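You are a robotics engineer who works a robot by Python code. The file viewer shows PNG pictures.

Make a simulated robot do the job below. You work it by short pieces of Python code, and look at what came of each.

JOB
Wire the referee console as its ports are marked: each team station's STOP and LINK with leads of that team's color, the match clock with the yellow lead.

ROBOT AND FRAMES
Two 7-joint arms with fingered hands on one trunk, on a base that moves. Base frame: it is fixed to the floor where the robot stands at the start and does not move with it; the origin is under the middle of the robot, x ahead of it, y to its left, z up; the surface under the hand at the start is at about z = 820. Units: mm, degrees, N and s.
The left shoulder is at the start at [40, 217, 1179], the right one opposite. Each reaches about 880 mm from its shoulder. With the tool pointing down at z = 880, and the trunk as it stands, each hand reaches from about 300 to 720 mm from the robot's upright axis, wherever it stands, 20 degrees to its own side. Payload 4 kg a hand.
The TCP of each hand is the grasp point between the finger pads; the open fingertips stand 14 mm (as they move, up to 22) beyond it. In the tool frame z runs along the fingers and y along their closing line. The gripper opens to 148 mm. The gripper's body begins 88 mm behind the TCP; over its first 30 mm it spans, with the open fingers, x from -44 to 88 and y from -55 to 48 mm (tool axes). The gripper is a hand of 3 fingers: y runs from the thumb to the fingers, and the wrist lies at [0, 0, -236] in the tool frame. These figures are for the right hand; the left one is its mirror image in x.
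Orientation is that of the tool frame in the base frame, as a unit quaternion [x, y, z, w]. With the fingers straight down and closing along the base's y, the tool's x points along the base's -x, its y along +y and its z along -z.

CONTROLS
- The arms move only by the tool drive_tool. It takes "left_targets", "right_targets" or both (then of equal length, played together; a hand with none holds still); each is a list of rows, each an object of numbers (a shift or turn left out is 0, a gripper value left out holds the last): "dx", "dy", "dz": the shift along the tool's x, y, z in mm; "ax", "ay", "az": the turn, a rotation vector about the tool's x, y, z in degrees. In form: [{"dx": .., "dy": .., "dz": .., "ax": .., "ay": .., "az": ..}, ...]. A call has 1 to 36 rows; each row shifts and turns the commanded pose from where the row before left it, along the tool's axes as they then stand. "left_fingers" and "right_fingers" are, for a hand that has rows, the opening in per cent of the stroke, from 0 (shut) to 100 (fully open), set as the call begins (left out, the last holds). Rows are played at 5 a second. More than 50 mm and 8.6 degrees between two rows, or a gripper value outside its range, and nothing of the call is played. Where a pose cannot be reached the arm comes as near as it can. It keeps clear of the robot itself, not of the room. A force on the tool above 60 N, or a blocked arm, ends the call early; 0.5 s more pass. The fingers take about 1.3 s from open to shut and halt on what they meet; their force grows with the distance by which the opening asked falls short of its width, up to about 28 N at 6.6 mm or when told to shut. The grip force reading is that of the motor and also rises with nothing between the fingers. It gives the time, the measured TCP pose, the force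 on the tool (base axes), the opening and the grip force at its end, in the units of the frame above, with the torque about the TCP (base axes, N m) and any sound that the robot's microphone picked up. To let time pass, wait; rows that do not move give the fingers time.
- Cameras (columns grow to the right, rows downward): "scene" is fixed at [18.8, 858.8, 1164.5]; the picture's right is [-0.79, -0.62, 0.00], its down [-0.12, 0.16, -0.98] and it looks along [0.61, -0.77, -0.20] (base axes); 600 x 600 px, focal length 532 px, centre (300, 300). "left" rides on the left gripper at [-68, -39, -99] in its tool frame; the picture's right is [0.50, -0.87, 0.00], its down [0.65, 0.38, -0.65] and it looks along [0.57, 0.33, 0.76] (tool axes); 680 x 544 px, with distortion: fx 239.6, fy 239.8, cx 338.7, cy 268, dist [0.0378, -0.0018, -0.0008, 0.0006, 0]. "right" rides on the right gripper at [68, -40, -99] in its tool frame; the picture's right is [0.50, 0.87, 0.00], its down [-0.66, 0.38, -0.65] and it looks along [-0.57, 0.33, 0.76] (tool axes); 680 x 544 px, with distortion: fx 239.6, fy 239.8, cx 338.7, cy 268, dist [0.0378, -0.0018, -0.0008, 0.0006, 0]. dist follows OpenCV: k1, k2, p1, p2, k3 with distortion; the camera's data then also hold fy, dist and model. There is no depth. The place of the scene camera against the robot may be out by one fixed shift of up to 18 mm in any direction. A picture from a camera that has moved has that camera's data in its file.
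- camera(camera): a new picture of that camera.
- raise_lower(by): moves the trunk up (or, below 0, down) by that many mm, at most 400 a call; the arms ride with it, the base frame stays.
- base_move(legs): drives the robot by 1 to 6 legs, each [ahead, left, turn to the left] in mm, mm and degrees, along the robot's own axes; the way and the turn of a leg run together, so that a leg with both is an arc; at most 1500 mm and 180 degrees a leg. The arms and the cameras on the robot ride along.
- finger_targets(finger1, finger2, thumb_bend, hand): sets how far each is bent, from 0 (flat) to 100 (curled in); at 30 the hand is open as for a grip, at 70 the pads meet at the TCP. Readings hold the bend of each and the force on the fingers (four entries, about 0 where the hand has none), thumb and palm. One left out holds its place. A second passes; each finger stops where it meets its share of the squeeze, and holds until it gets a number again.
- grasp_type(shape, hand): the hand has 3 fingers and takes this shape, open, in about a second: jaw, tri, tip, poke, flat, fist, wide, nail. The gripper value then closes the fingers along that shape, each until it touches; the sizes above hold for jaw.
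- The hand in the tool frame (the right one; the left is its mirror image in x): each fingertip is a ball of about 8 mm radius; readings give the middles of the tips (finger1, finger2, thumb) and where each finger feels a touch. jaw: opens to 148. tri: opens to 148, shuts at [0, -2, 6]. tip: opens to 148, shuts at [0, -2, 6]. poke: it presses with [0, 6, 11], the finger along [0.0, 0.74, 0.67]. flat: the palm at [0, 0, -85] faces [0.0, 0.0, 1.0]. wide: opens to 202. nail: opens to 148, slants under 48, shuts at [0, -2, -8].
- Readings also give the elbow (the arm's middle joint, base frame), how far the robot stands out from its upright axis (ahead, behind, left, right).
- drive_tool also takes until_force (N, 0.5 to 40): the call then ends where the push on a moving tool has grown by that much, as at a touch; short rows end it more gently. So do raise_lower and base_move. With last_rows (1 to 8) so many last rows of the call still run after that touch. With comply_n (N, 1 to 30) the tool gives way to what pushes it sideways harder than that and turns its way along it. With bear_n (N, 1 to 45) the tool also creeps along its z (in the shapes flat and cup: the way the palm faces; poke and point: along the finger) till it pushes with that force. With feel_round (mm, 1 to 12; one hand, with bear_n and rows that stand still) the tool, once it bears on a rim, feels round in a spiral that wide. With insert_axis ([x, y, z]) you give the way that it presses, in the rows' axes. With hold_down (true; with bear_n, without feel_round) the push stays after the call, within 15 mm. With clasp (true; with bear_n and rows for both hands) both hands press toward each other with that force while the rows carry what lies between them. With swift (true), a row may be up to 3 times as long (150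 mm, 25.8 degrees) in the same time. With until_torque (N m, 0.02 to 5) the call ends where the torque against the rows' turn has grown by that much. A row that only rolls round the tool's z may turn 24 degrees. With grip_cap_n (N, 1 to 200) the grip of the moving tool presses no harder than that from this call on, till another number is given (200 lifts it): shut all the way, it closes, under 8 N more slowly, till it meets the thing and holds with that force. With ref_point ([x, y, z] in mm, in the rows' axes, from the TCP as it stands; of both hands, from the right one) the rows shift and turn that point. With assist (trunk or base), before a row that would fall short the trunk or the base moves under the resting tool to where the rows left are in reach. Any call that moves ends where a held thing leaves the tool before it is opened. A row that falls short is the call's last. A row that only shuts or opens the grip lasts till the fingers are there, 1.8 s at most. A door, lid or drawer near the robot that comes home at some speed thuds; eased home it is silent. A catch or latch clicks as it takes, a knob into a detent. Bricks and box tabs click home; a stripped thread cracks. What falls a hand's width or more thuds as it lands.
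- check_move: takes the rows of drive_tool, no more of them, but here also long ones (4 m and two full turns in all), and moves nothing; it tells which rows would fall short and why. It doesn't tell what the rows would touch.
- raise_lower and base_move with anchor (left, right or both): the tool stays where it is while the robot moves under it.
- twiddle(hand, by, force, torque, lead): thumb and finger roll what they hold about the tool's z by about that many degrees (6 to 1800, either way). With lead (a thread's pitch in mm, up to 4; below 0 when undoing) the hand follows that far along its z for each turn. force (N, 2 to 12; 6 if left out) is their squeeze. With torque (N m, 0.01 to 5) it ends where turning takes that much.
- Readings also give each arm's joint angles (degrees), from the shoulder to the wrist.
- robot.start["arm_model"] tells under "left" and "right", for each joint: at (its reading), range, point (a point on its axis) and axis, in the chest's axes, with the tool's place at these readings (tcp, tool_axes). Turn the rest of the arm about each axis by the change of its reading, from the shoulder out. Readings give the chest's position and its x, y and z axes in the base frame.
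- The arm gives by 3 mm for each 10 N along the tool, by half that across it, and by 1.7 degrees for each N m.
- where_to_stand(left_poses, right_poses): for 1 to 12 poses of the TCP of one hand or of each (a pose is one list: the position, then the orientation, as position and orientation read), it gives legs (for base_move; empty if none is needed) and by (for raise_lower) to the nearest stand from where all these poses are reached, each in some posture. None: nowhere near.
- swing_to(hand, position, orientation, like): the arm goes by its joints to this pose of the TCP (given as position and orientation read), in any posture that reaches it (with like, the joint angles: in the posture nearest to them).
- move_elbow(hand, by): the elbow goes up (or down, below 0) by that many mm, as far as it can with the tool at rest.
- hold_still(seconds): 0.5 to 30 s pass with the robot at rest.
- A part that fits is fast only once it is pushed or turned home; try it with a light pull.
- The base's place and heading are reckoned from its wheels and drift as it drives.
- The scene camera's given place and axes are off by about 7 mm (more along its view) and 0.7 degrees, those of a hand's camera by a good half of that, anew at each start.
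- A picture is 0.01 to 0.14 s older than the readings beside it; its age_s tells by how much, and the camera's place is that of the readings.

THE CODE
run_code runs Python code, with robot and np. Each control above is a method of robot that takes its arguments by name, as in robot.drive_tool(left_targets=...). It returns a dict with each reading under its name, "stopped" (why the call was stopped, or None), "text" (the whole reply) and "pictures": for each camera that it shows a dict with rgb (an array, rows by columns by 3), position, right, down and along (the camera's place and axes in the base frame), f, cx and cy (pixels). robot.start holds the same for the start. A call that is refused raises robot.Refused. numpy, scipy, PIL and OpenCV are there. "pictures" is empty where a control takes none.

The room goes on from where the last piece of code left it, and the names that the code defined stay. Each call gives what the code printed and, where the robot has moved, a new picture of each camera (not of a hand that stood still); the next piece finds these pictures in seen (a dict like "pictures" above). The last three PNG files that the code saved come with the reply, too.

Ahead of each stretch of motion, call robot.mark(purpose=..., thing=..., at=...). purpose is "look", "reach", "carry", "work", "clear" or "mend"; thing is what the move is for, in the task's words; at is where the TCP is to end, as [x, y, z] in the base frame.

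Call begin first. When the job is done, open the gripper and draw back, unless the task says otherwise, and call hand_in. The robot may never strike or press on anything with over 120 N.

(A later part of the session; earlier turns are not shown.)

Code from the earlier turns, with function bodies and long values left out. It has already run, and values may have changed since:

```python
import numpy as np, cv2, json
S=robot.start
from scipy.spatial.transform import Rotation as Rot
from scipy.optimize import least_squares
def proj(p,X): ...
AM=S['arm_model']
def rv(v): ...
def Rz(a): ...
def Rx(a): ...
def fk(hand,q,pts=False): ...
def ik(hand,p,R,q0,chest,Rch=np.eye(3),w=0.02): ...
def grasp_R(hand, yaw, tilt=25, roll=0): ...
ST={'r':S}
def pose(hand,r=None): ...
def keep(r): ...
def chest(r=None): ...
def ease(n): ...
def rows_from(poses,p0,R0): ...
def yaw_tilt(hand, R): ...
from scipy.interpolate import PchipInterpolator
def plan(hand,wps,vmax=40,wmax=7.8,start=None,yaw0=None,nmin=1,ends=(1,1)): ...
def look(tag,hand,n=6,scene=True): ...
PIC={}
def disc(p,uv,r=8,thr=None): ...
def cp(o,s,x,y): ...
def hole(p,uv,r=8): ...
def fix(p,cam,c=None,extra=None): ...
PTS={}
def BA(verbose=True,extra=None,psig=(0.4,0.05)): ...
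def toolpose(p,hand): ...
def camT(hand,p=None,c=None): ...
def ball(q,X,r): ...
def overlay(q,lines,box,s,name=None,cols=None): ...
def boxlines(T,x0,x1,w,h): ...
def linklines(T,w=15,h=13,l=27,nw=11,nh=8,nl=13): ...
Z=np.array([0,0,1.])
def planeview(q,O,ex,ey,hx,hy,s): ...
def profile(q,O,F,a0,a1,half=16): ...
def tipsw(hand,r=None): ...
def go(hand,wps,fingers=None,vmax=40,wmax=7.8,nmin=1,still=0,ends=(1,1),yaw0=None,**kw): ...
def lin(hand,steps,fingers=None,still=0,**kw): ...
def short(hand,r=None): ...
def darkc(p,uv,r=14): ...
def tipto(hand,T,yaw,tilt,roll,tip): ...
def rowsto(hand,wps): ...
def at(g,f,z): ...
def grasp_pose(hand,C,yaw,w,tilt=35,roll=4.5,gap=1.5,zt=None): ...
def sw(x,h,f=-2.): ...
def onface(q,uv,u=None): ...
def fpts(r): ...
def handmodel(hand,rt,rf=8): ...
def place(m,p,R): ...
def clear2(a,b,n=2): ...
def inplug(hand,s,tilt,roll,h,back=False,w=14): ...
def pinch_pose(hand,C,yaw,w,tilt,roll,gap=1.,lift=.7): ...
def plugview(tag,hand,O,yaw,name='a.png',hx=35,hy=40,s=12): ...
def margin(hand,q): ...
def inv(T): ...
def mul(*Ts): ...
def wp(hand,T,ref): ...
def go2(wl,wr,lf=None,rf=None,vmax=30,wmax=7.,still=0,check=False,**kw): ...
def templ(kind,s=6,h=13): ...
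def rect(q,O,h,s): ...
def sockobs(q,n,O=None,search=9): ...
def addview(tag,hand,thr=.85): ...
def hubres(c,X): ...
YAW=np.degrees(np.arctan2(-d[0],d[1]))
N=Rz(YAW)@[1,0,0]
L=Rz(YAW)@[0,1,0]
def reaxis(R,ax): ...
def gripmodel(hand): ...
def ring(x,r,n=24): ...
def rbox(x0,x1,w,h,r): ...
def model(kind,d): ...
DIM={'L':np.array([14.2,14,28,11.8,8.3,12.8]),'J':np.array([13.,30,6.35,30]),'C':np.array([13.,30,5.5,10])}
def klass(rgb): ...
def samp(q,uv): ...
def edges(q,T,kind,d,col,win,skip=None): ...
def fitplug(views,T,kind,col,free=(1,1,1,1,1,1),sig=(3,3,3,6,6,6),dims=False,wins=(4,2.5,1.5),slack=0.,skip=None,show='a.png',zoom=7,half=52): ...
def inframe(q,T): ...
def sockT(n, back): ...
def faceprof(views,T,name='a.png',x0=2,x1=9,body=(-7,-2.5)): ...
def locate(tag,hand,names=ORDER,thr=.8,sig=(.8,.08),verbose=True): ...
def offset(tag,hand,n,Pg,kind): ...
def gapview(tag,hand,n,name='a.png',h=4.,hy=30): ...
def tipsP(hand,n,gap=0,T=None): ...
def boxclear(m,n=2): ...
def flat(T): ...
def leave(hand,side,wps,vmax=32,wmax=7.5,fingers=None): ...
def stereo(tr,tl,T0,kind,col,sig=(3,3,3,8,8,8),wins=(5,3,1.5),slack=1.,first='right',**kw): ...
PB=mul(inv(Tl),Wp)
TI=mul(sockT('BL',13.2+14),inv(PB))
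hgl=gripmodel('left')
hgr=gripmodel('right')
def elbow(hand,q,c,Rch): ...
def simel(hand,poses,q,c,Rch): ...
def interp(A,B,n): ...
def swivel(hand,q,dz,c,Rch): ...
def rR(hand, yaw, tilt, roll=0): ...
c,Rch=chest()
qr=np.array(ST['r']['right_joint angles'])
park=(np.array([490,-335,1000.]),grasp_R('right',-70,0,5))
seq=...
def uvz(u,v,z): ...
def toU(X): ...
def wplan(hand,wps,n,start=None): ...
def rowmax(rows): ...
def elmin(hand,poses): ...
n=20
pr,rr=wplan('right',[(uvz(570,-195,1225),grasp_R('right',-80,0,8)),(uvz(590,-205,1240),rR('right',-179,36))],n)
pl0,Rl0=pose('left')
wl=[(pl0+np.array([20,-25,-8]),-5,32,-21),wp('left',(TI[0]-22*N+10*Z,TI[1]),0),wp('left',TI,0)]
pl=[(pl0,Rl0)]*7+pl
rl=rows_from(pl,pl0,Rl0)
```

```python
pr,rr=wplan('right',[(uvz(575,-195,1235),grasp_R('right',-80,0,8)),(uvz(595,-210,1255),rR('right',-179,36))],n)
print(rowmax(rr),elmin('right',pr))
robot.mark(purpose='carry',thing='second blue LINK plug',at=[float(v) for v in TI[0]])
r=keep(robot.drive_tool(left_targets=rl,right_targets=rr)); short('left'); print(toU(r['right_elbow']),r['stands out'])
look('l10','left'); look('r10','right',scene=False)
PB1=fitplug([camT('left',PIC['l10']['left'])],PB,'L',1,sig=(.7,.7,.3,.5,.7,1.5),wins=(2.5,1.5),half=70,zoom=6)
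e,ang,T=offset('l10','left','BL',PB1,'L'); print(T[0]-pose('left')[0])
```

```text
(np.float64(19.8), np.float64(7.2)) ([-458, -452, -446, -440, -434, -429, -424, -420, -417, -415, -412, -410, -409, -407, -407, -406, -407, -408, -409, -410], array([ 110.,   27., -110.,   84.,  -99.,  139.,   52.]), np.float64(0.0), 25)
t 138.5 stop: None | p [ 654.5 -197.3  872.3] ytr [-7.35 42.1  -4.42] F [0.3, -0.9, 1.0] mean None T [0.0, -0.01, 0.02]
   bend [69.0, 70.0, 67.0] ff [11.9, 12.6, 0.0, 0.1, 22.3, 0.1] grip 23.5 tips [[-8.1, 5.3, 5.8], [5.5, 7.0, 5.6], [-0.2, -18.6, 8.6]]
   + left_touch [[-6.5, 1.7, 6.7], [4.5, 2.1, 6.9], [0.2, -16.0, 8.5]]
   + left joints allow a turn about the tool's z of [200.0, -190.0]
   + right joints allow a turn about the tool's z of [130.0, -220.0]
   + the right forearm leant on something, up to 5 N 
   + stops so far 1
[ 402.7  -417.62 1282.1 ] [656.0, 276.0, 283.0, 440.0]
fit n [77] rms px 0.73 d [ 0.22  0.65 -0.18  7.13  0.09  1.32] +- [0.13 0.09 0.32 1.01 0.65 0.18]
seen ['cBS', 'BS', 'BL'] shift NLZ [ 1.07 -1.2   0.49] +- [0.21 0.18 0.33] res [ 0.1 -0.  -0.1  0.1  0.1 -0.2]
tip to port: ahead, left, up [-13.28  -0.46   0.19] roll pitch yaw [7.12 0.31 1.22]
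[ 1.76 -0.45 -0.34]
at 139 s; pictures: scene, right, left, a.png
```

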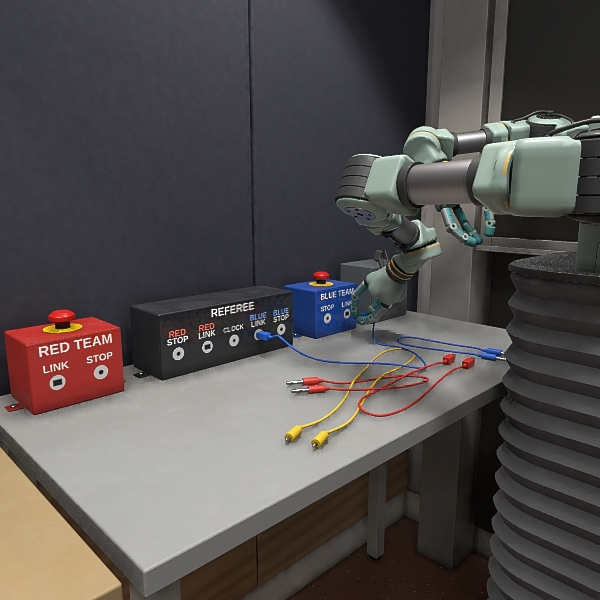

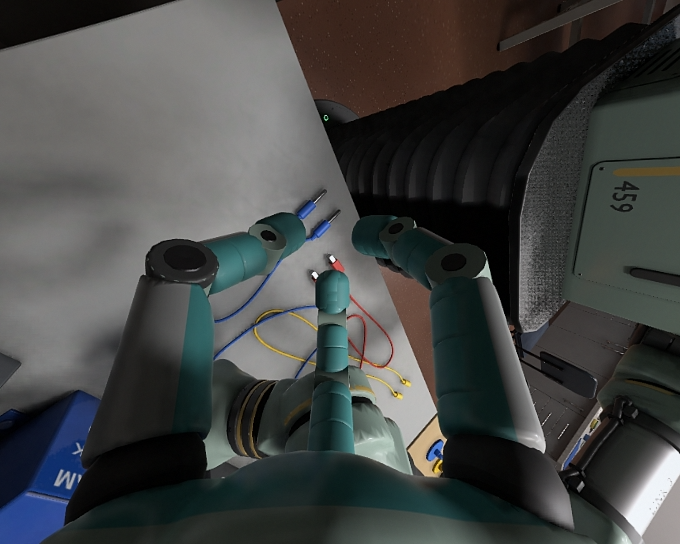

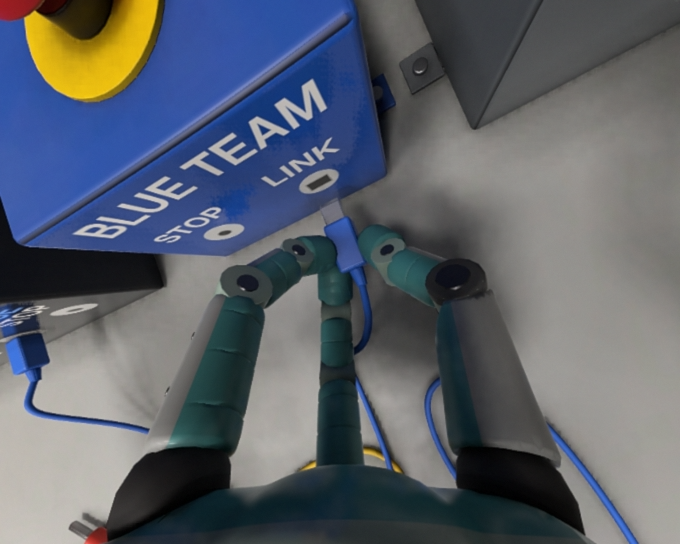

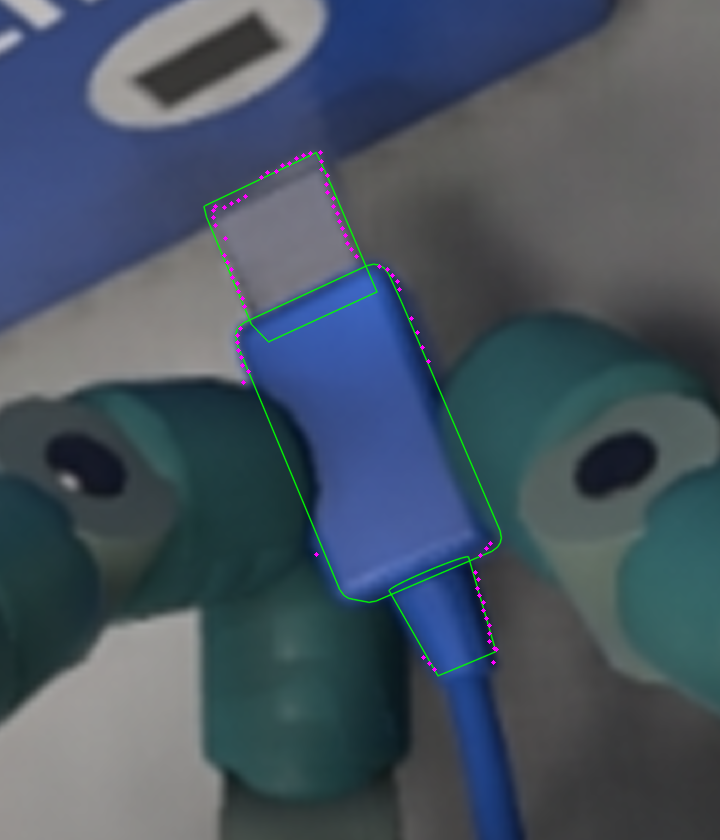

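```python
e,ang,T=offset('l10','left','BL',PB,'L')
q=camT('left',PIC['l10']['left'])
def showplug(q,T,kind,name='a.png',half=70,zoom=6,extra=[]):
    parts=model(kind,DIM[kind]); allp=np.vstack([P_ for _,P_ in parts]); c_=np.round(proj(q,T[0]+T[1][:,0]*(allp[:,0].max()+allp[:,0].min())/2)[0]); ls=[]
    for _,P_ in parts:
        W=T[0]+P_@T[1].T; h=cv2.convexHull(proj(q,W).astype(np.float32),returnPoints=False)[:,0]; ls.append(W[np.r_[h,h[0]]])
    return overlay(q,ls+extra,(c_[0]-half,c_[1]-half,c_[0]+half,c_[1]+half),zoom,name,cols=[(0,255,0)]*3+[(255,255,0)]*len(extra))
Ts=mul(inv(T),sockT('BL',0)); holeL=[Ts[0]+np.array([[0,y*6.75,z*4.75] for y,z in((1,1),(1,-1),(-1,-1),(-1,1),(1,1))])@Ts[1].T]
showplug(q,PB,'L',extra=holeL,half=80)
gapview('l10','left','BL',name='b.png')
```

```text
seen ['cBS', 'BS', 'BL'] shift NLZ [ 1.07 -1.2   0.49] +- [0.21 0.18 0.33] res [ 0.1 -0.  -0.1  0.1  0.1 -0.2]
tip to port: ahead, left, up [-13.49  -1.41   0.37] roll pitch yaw [-0.02  0.3  -0.1 ]
seen ['cBS', 'BS', 'BL'] shift NLZ [ 1.07 -1.2   0.49] +- [0.21 0.18 0.33] res [ 0.1 -0.  -0.1  0.1  0.1 -0.2]
at 139 s; pictures: a.png, b.png
```

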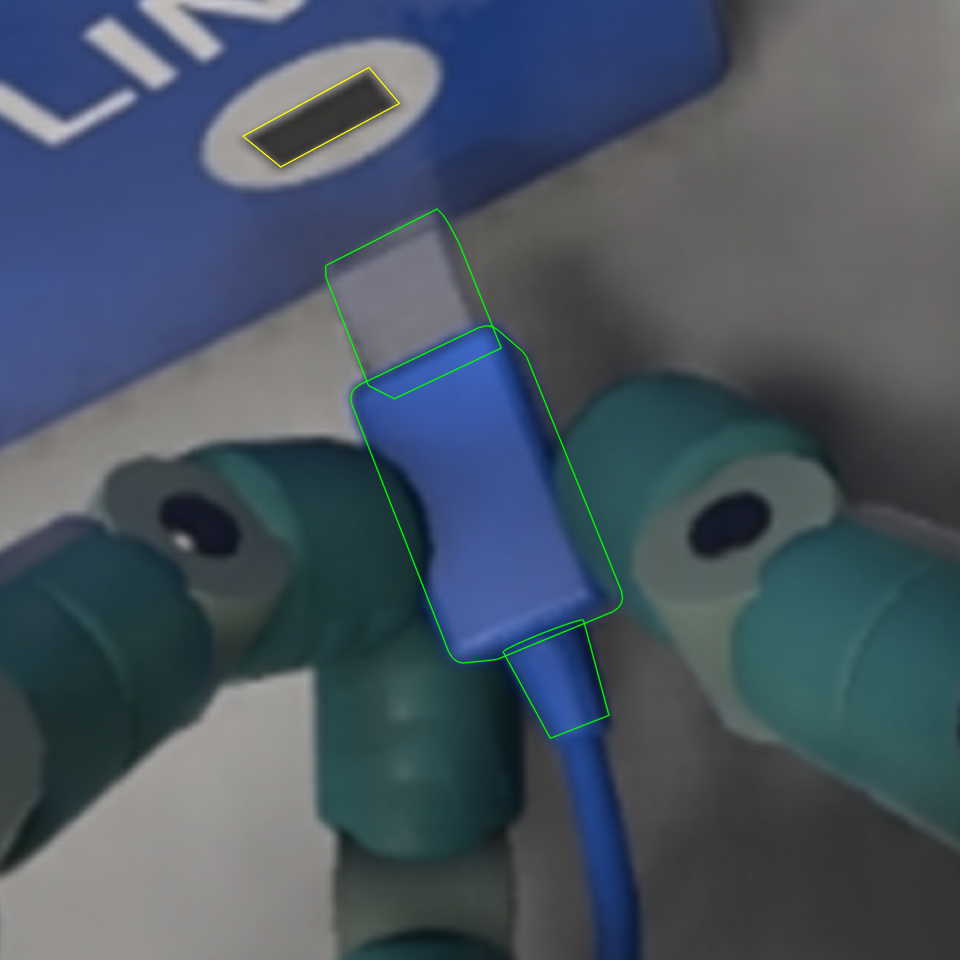

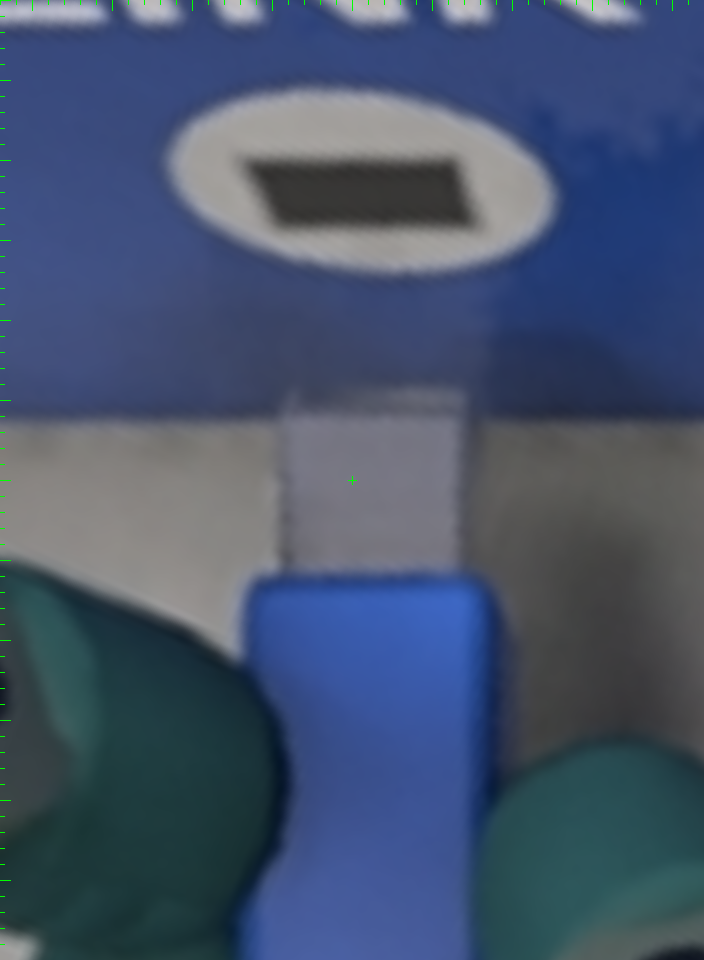

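```python
r=lin('left',[6*N+1.0*L-.3*Z,5*N+.3*L]); short('left')
look('l11','left',scene=False); e,ang,T=offset('l11','left','BL',PB,'L'); gapview('l11','left','BL')
```

```text
t 139.3 stop: None | p [ 666.8 -196.2  870.4] ytr [-7.35 42.1  -4.42] F [0.4, -0.1, 0.1] mean None T [0.01, 0.03, 0.03]
   bend [69.0, 70.0, 67.0] ff [12.0, 12.7, 0.1, 0.0, 22.3, 0.0] grip 23.6 tips [[-8.1, 5.3, 5.8], [5.5, 7.0, 5.6], [-0.2, -18.6, 8.6]]
   + left_touch [[-7.8, 1.9, 7.1], [5.1, 2.1, 7.1], [-0.2, -14.7, 8.8]]
   + left joints allow a turn about the tool's z of [190.0, -190.0]
   + stops so far 1
seen ['cBS', 'BS'] shift NLZ [ 0.92 -1.2  -0.64] +- [0.27 0.37 0.44] res [ 0.  -0.   0.  -0.1]
tip to port: ahead, left, up [-1.66  0.81 -0.63] roll pitch yaw [ 0.07  0.42 -0.06]
seen ['cBS', 'BS'] shift NLZ [ 0.92 -1.2  -0.64] +- [0.27 0.37 0.44] res [ 0.  -0.   0.  -0.1]
at 139 s; pictures: scene, left, a.png
```

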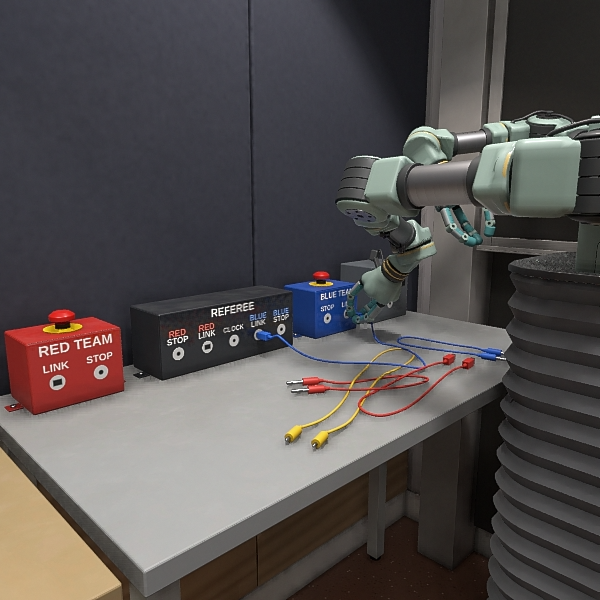

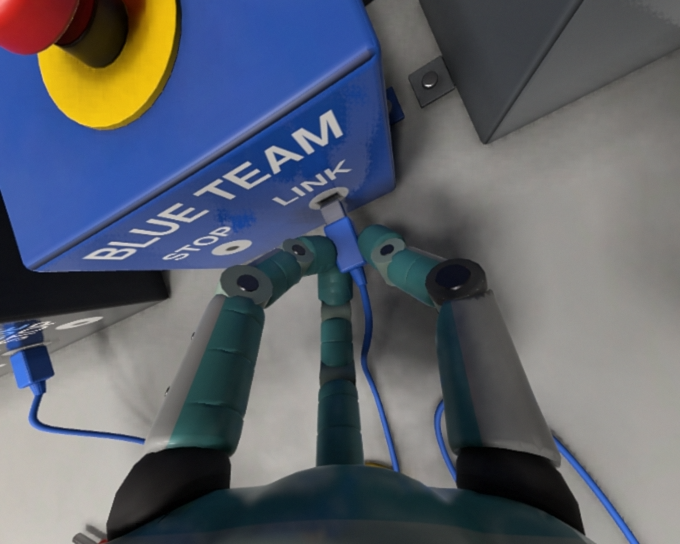

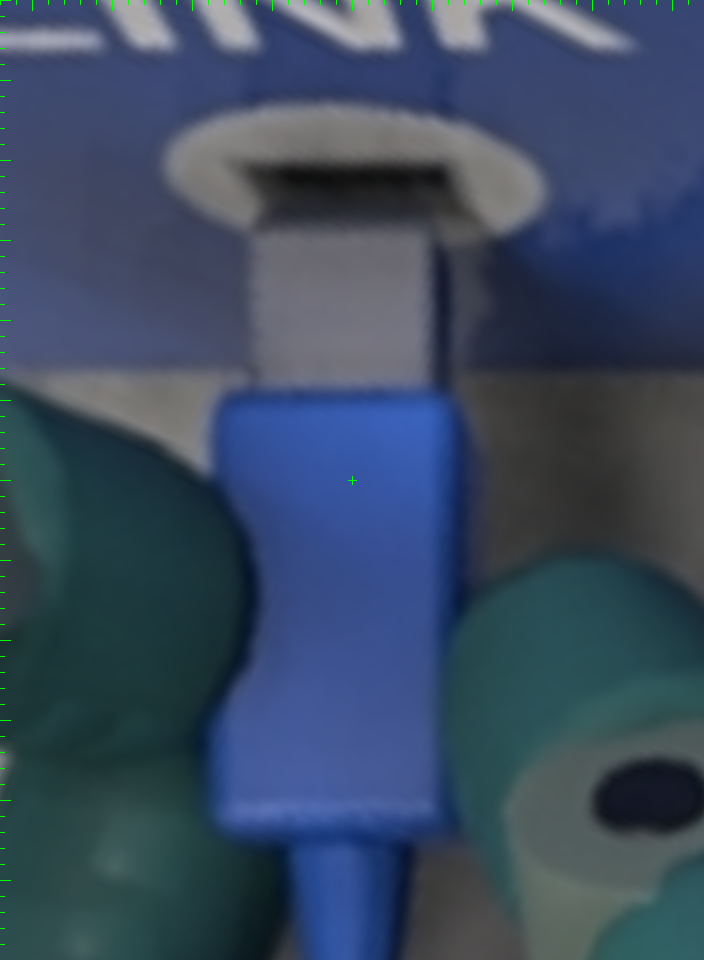

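```python
robot.mark(purpose='work',thing='second blue LINK plug',at=[float(v) for v in mul(sockT('BL',1.3),inv(PB))[0]])
r=lin('left',[1*N-.4*L+.4*Z]+[2.0*N]*10,until_force=12); short('left')
look('l12','left',scene=False); T=gapview('l12','left','BL'); print(tipsP('left','BL',1.3,T))
```

```text
t 142.2 stop: stopped in row 11 (left hand): the force on the tool changed by as much as was asked; the commanded pose now lies on the row's line, as far along as the tool got | p [ 677.9 -200.9  871.5] ytr [-7.49 41.74 -4.51] F [-4.1, 0.8, 0.8] mean None T [0.03, 0.0, -0.04]
   bend [69.0, 69.0, 67.0] ff [12.3, 12.3, 0.1, 0.1, 22.4, 0.1] grip 23.5 tips [[-7.1, 7.0, 6.5], [6.8, 6.8, 7.8], [0.0, -18.3, 9.5]]
   + left_touch [[-5.3, 2.5, 7.1], [6.4, 3.1, 7.3], [-0.2, -13.9, 9.3]]
   + left joints allow a turn about the tool's z of [190.0, -190.0]
   + stops so far 1
   + stopped in row 11 (left hand) the force on the tool changed by as much as was asked; the commanded pose now lies on the row's line, as far along as the tool got
[[-17.07  14.1    6.55]
 [-26.57  13.05  -3.63]
 [-20.26 -11.69   1.61]]
at 142 s; pictures: scene, left, a.png
```

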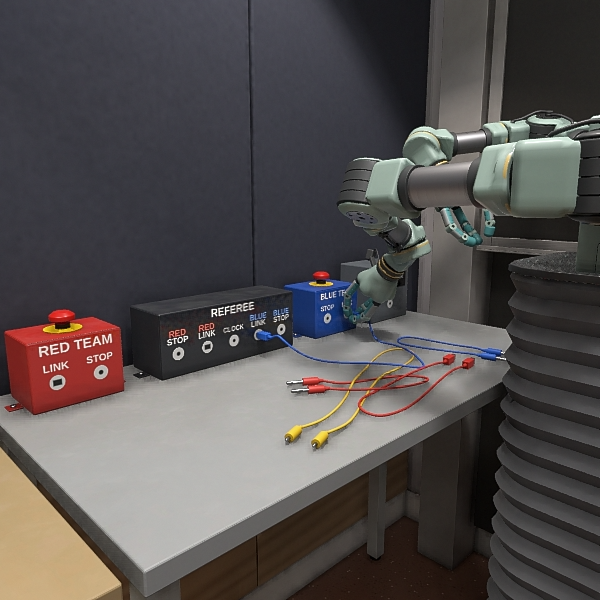

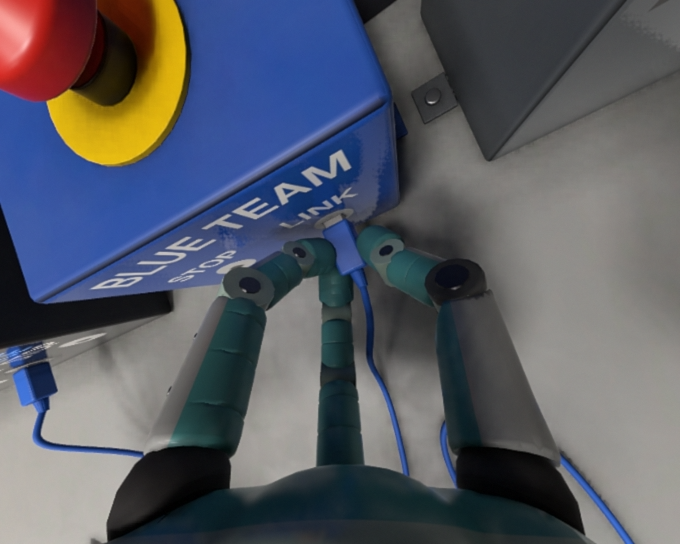

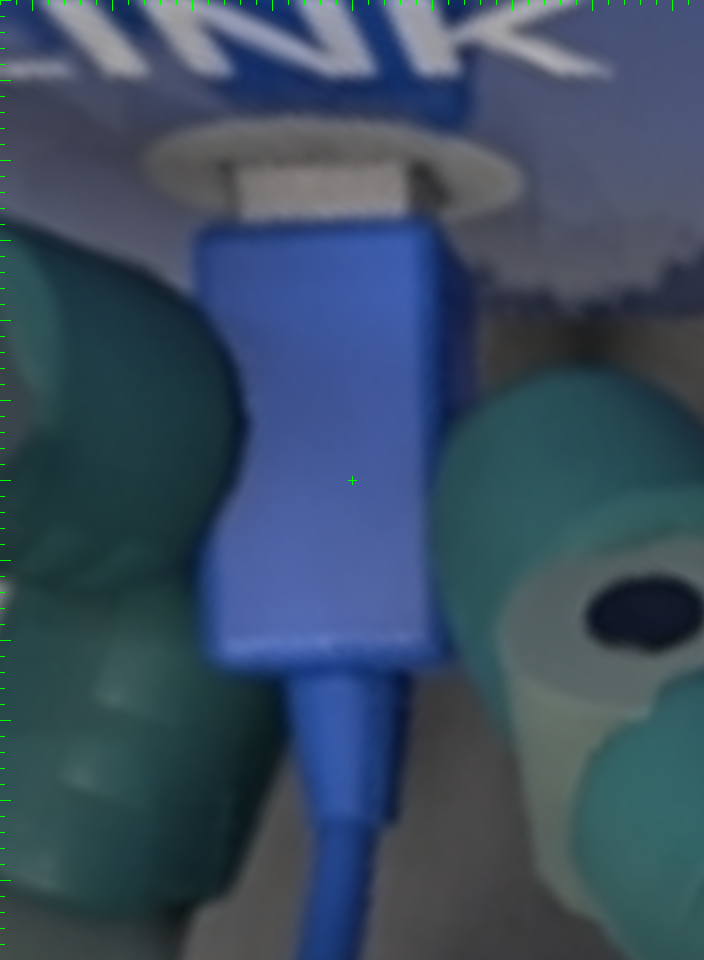

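```python
r=lin('left',[1.5*N]*8,until_force=17); short('left')
look('l13','left',scene=False); T=gapview('l13','left','BL'); print(tipsP('left','BL',1.3,T))
```

```text
t 144.4 stop: None | p [ 683.3 -202.1  871.5] ytr [-7.77 41.4  -4.67] F [-16.7, 2.6, 2.3] mean None T [0.06, 0.06, -0.11]
   bend [69.0, 68.0, 67.0] ff [10.1, 9.6, 0.0, 0.0, 17.8, 0.0] grip 19.0 tips [[-5.3, 9.3, 7.6], [8.1, 9.1, 6.7], [0.6, -17.2, 7.9]]
   + left_touch [[-5.3, 3.4, 6.9], [7.5, 4.8, 7.4], [-0.2, -12.3, 8.1]]
   + left joints allow a turn about the tool's z of [190.0, -190.0]
   + heard snap
   + stops so far 1
[[-12.75  14.36   4.64]
 [-23.4   13.49  -3.51]
 [-16.97 -12.39   2.69]]
at 144 s; pictures: scene, left, a.png
```

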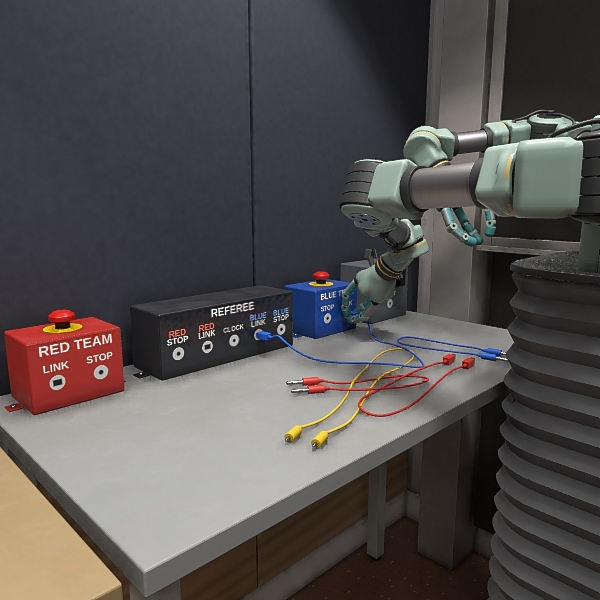

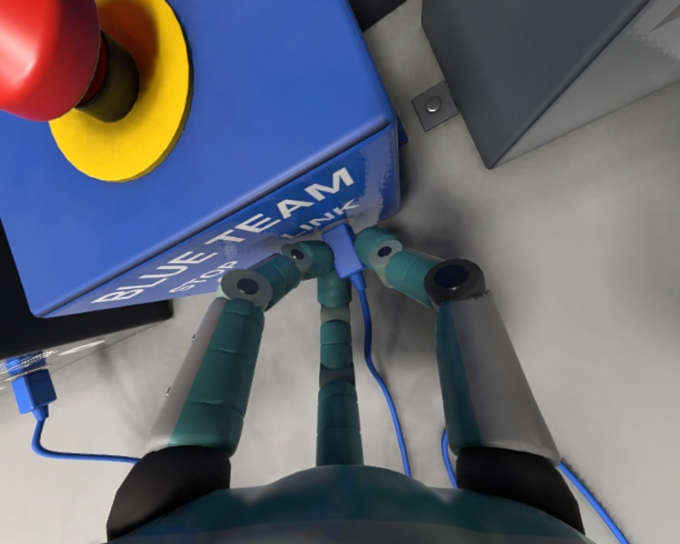

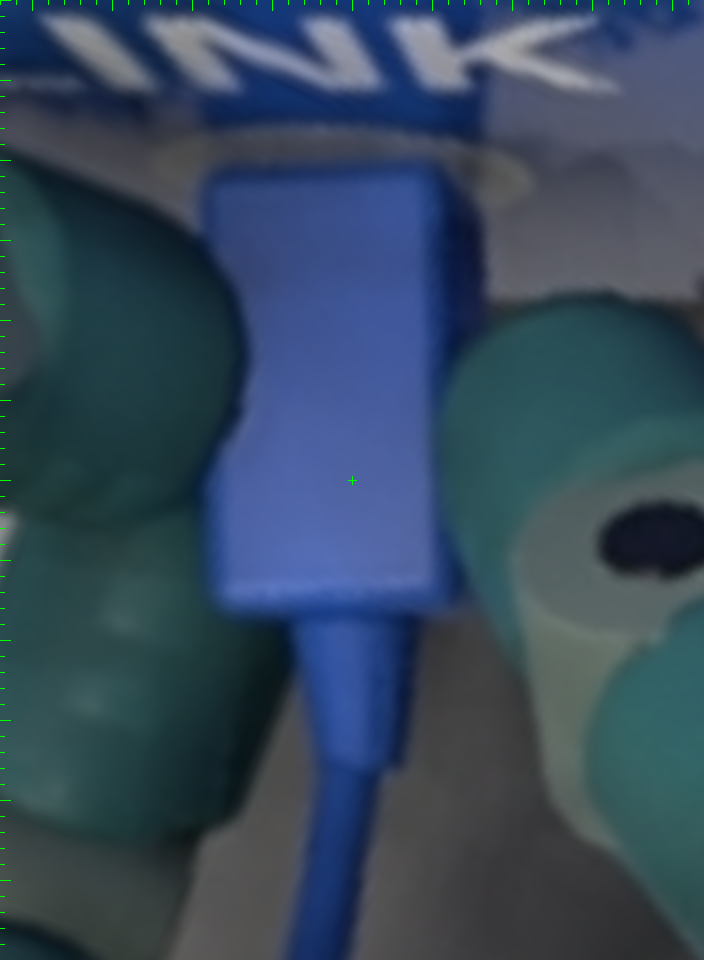

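```python
r=lin('left',[-3*N,-3*N,-2.5*N],still=2); short('left')
look('l14','left',scene=False); T=gapview('l14','left','BL'); print(tipsP('left','BL',0,T))
```

```text
t 145.6 stop: None | p [ 681.5 -200.1  870.8] ytr [-7.32 41.75 -4.7 ] F [-3.0, 0.2, 0.9] mean [-3.68, 0.12, 0.42] T [0.0, 0.03, -0.04]
   bend [69.0, 69.0, 67.0] ff [10.8, 13.0, 0.0, 0.1, 22.6, 0.0] grip 23.3 tips [[-7.6, 7.9, 7.0], [6.1, 7.7, 7.2], [0.4, -19.1, 8.9]]
   + left_touch [[-6.5, 2.4, 7.0], [5.6, 2.8, 7.0], [-0.1, -13.6, 8.8]]
   + left joints allow a turn about the tool's z of [190.0, -190.0]
   + stops so far 1
[[-14.37  15.5    7.05]
 [-24.44  14.45  -2.19]
 [-18.84 -12.     2.56]]
at 146 s; pictures: scene, a.png
```

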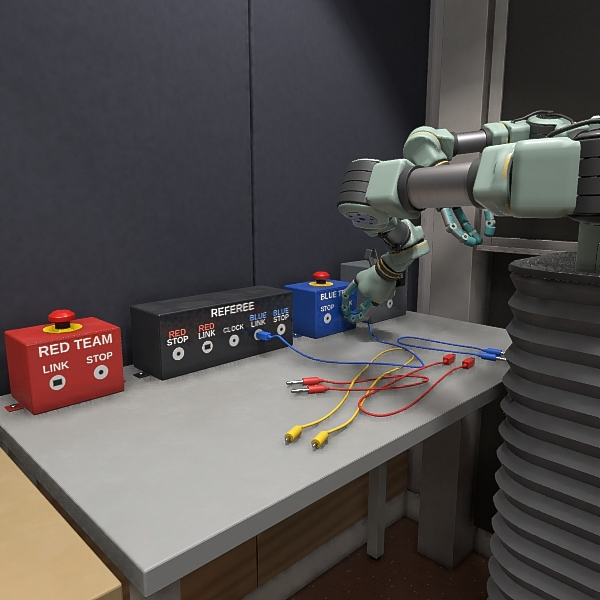

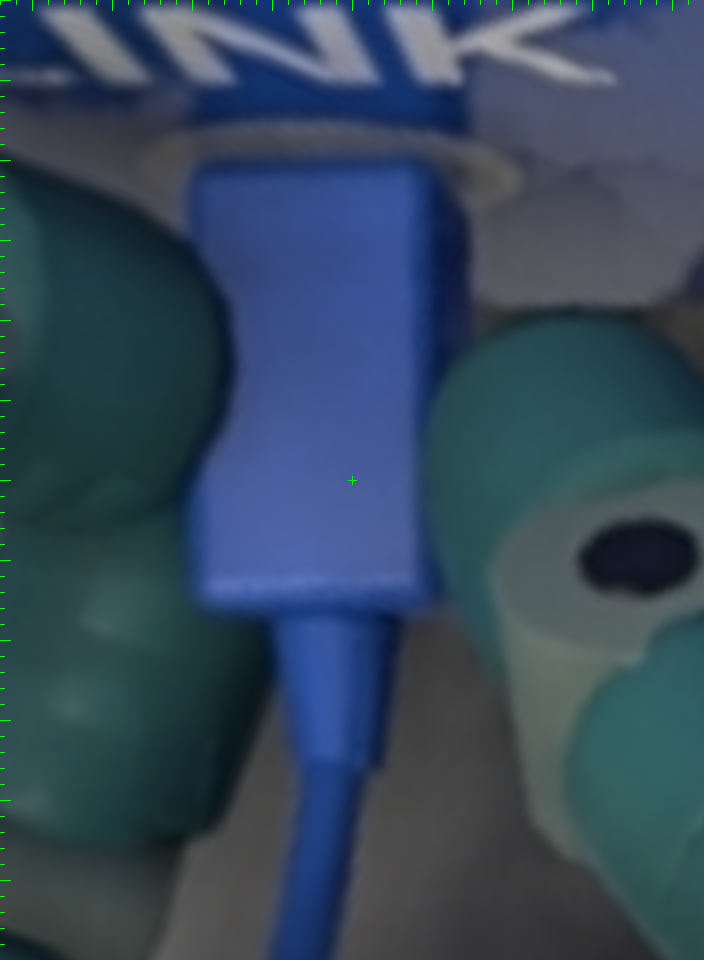

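```python
r=lin('left',[-2.2*N,-2.0*N],still=2); short('left')
look('l15','left',scene=False); T=gapview('l15','left','BL'); print(tipsP('left','BL',0,T))
```

```text
t 146.7 stop: None | p [ 679.8 -198.2  871.5] ytr [-7.07 41.99 -4.66] F [4.5, -1.5, 1.0] mean [4.08, -1.33, 0.12] T [-0.03, 0.01, -0.01]
   bend [68.0, 69.0, 67.0] ff [10.1, 12.9, 0.0, 0.0, 22.2, 0.0] grip 22.3 tips [[-8.6, 5.1, 7.1], [6.1, 7.7, 7.2], [0.4, -19.1, 8.9]]
   + left_touch [[-8.1, 2.2, 7.1], [4.7, 1.2, 7.6], [0.6, -13.2, 10.3]]
   + left joints allow a turn about the tool's z of [190.0, -190.0]
   + stops so far 1
[[-13.91  12.99   5.84]
 [-24.76  14.66  -4.28]
 [-19.14 -11.78   0.47]]
at 147 s; pictures: scene, a.png
```

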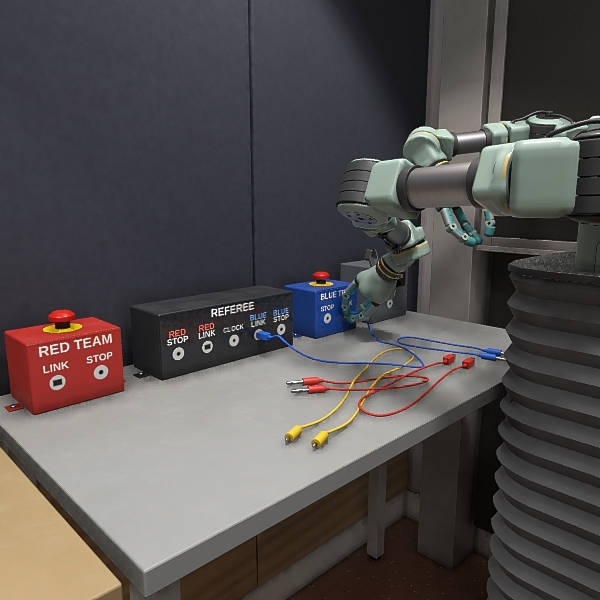

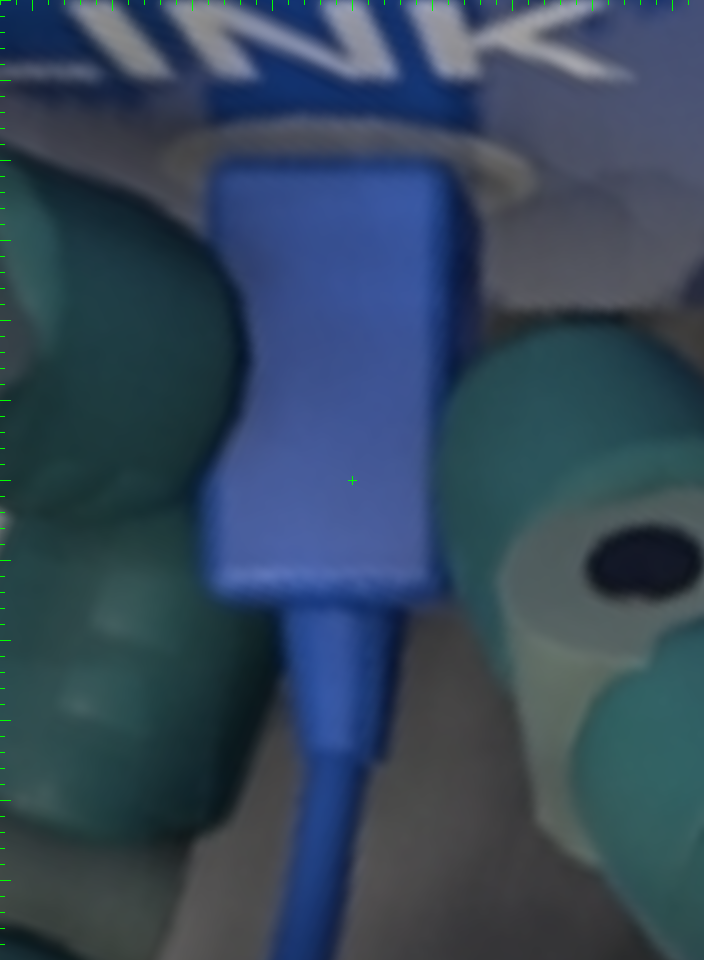

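```python
robot.mark(purpose='clear',thing='second blue LINK plug',at=[float(v) for v in pose('left')[0]-50*pose('left')[1][:,2]])
r=lin('left',[2.0*N]); keep(robot.finger_targets(finger1=70,finger2=70,thumb_bend=57,hand='left')); short('left')
look('l16','left',scene=False); gapview('l16','left','BL',name='b.png')
off=np.array([1.2,-.7,0])
TG=mul(sockT('cBL',1.3),inplug('left',20.5,41,0,0.8)); zt=TG[1][:,2]
p,R=pose('left')
wl=[(p+6*L-25*R[:,2],*yaw_tilt('left',R)),(p+45*L-70*R[:,2],-7.7,41,-2),wp('left',(TG[0]-off-70*zt-35*L,TG[1]),0),wp('left',(TG[0]-off-22*zt+4.5*L,TG[1]),0)]
poses,rows=plan('left',wl,32,7); hl=handmodel('left',33); hr_=place(gripmodel('right'),*pose('right'))
print([boxclear(place(hl,*a),1)[0][0] for a in poses],[clear2(place(hl,*a),hr_,1)[0][1] for a in poses],robot.check_move(left_targets=rows)['text'][:100])
```

```text
t 148.3 stop: None | p [ 681.6 -194.7  871.8] ytr [-7.03 41.88 -4.57] F [1.9, 4.5, 0.1] mean [1.36, 3.24, -0.1] T [0.0, -0.04, 0.04]
   bend [71.0, 70.0, 53.0] ff [2.3, 3.4, 0.1, 0.1, 0.0, 0.0] grip 2.8 tips [[-5.8, 2.1, 6.3], [8.7, 2.5, 6.1], [0.0, -41.2, 6.5]]
   + left_touch [[-4.9, -2.4, 5.5], [7.4, -4.2, 6.2], None]
   + stops so far 1
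[21.4, 39.5, 54.7, 59.5, 62.1, 66.3, 62.6, 61.6, 58.7, 50.3, 34.1, 24.5] [55.8, 52.6, 61.9, 89.2, 118.5, 148.2, 178.3, 208.6, 239.1, 268.1, 289.2, 300.2] every row is in reach
left fingertips at the last pose, as now bent (base frame): [[713.0, 85.0, 886
at 148 s; pictures: scene, left, b.png
```

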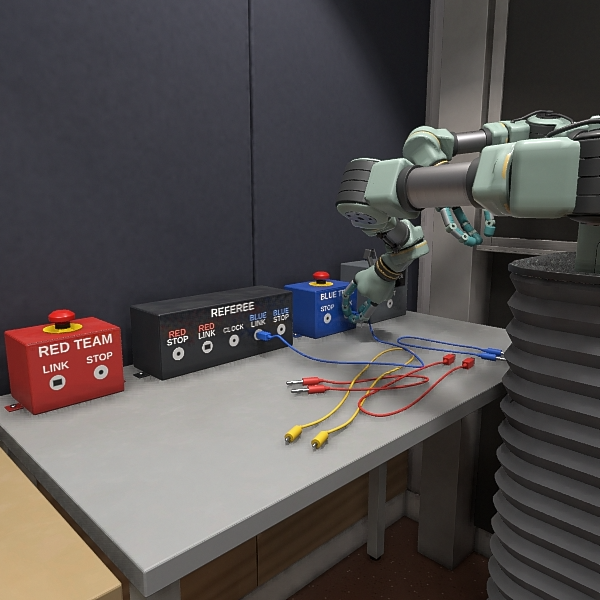

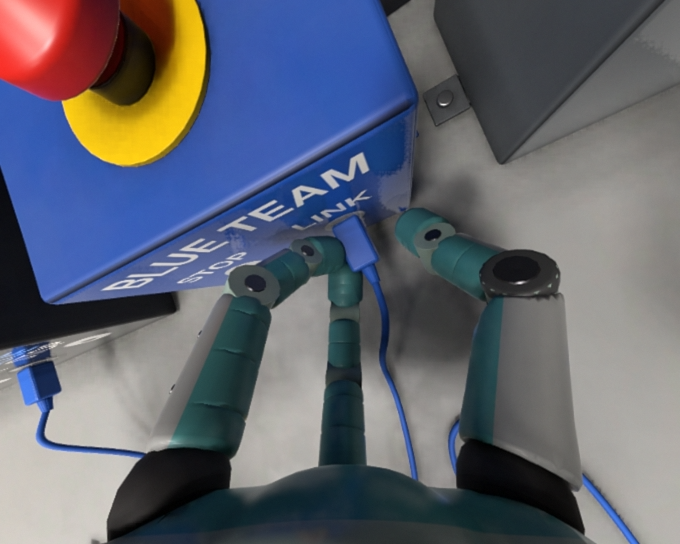

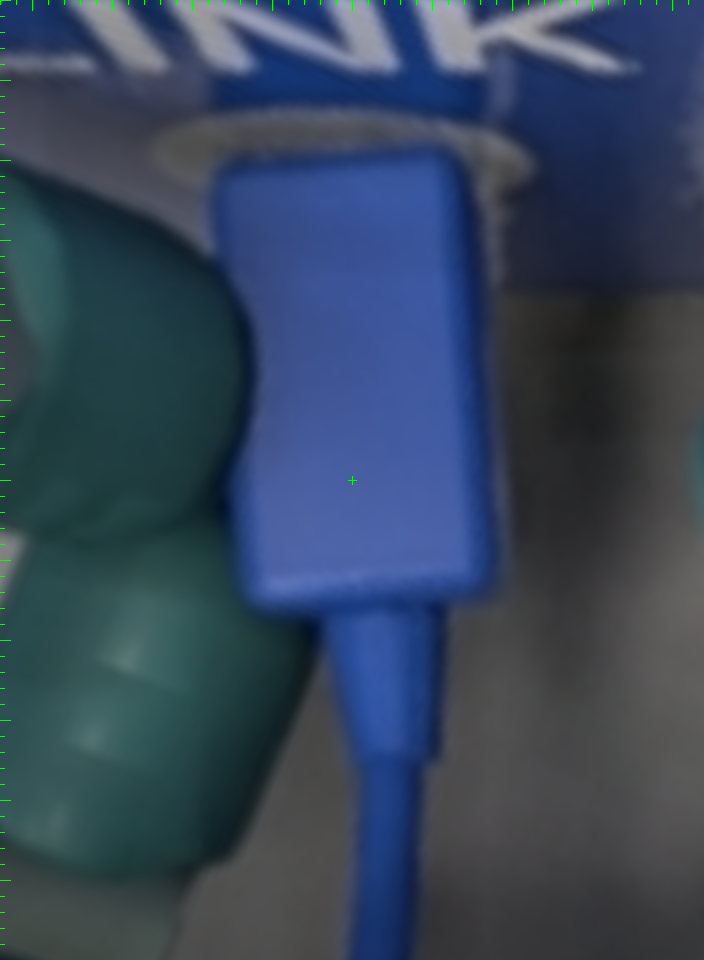

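```python
wl[0]=(p+8*L-25*R[:,2],*yaw_tilt('left',R))
robot.mark(purpose='reach',thing='first blue LINK plug',at=[float(v) for v in TG[0]])
r=leave('left',7*L,wl); short('left')
look('l17','left'); T=gapview('l17','left','cBL',hy=30); print(tipsP('left','cBL',1.3,T),T[0]-pose('left')[0])
```

```text
stopped in row 4 (left hand): the held thing left the tool; the commanded pose is now the measured one
t 153.0 stop: None | p [705.6  87.5 885.1] ytr [-7.74 41.22 -0.4 ] F [0.6, 0.1, 0.0] mean None T [0.0, -0.02, 0.03]
   bend [70.0, 69.0, 56.0] ff [0.0, 0.0, 0.1, 0.1, 0.0, 0.1] grip 0.1 tips [[-7.1, 4.7, 5.8], [7.6, 4.1, 6.3], [0.0, -34.7, 6.2]]
   + left joints allow a turn about the tool's z of [180.0, -220.0]
   + stops so far 1
seen ['cRS', 'cRL', 'cC', 'cBS'] shift NLZ [ 0.35 -1.55 -0.43] +- [0.12 0.14 0.2 ] res [ 0.   0.  -0.1 -0.1  0.2 -0.  -0.  -0. ]
[[-27.59  17.05  21.75]
 [-38.29  16.38  11.66]
 [-32.62 -22.38  17.01]] [ 2.72 -1.28  0.9 ]
at 153 s; pictures: scene, left, a.png
```

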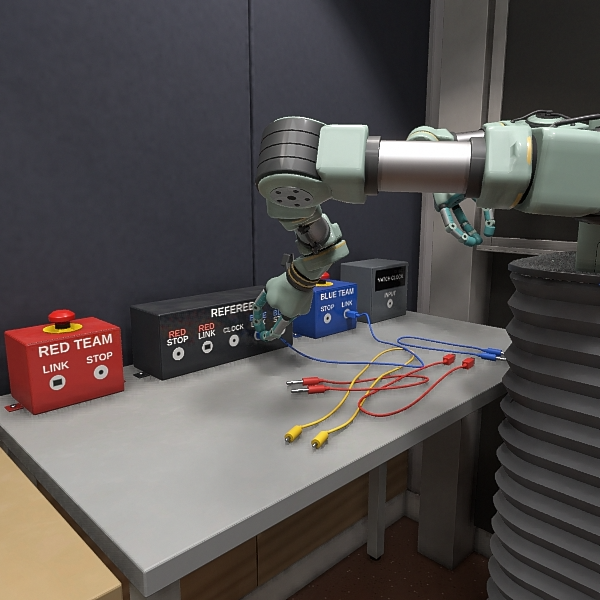

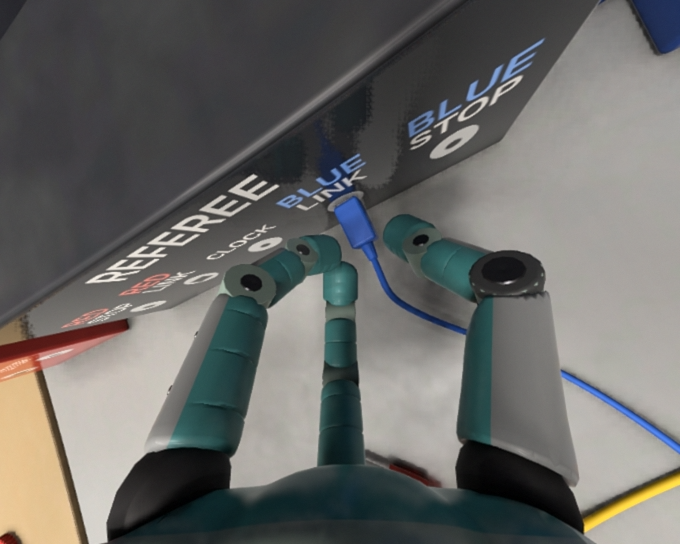

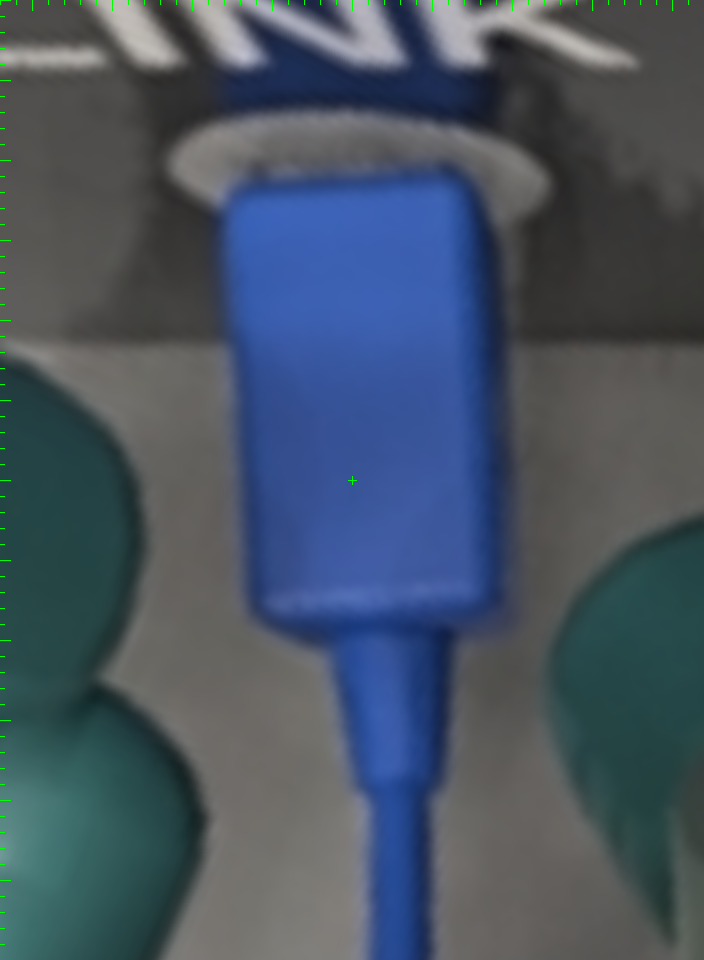

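```python
zt=pose('left')[1][:,2]
r=lin('left',[8*zt,8*zt-.5*L,4.3*zt-1.5*L,-2.0*L]); short('left')
keep(robot.finger_targets(thumb_bend=76,hand='left')); short('left')
look('l18','left',scene=False); T=gapview('l18','left','cBL',name='b.png'); print(tipsP('left','cBL',1.3,T))
if abs(ST['r']['left_ft_force'][1])<4:
    robot.mark(purpose='work',thing='first blue LINK plug',at=[float(v) for v in TG[0]+1.3*N])
    r=lin('left',[1.6*N]*8,until_force=21); short('left')
    look('l19','left',scene=False); T=gapview('l19','left','cBL'); print(tipsP('left','cBL',0,T))
```

```text
t 154.3 stop: None | p [718.9  82.7 870.2] ytr [-7.74 41.22 -0.4 ] F [-0.1, 1.3, 1.1] mean None T [-0.02, 0.03, 0.02]
   bend [70.0, 69.0, 56.0] ff [1.5, 0.1, 0.0, 0.0, 0.1, 0.0] grip 0.8 tips [[-7.1, 4.7, 5.8], [7.6, 4.1, 6.3], [0.0, -34.7, 6.2]]
   + left_touch [[-5.1, -0.2, 5.3], None, None]
   + left joints allow a turn about the tool's z of [180.0, -220.0]
   + stops so far 1
t 155.4 stop: None | p [717.8  79.5 870.8] ytr [-8.   41.12 -0.43] F [-0.4, -3.0, 0.9] mean [-0.99, -0.49, 0.4] T [-0.01, -0.01, -0.12]
   bend [68.0, 68.0, 67.0] ff [11.2, 9.6, 0.0, 0.0, 22.4, 0.1] grip 21.7 tips [[-6.0, 7.9, 7.2], [6.9, 8.7, 5.9], [-0.1, -18.3, 8.8]]
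   + left_touch [[-7.1, 2.9, 6.1], [7.8, 3.4, 6.5], [0.0, -13.2, 9.1]]
   + stops so far 1
seen ['cRS', 'cRL', 'cBS'] shift NLZ [ 0.79 -0.71 -0.48] +- [0.12 0.13 0.22] res [ 0.1  0.1 -0.1 -0.1 -0.  -0.1]
[[-14.66  13.85   4.97]
 [-25.2   14.62  -2.59]
 [-18.15 -12.38   0.11]]
t 158.1 stop: stopped in row 8 (left hand): the force on the tool changed by as much as was asked; the commanded pose now lies on the row's line, as far along as the tool got | p [721.   79.8 871.1] ytr [-8.11 40.39 -0.44] F [-8.2, 0.7, 3.3] mean None T [-0.01, 0.04, -0.08]
   bend [69.0, 68.0, 67.0] ff [13.0, 13.2, 0.1, 0.0, 24.7, 0.1] grip 25.0 tips [[-6.6, 6.7, 7.1], [7.9, 6.7, 8.4], [-0.5, -18.9, 8.8]]
   + left_touch [[-5.4, 1.5, 6.9], [7.0, 2.2, 8.2], [0.0, -14.2, 8.5]]
   + left joints allow a turn about the tool's z of [180.0, -220.0]
   + stops so far 1
   + stopped in row 8 (left hand) the force on the tool changed by as much as was asked; the commanded pose now lies on the row's line, as far along as the tool got
seen ['cBS'] shift NLZ [ 0.29 -1.01  0.27] +- [0.23 0.24 0.78] res [ 0. -0.]
[[-13.96  13.1    6.62]
 [-24.14  13.1   -3.78]
 [-17.67 -12.51   1.56]]
at 158 s; pictures: scene, left, b.png, a.png
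```

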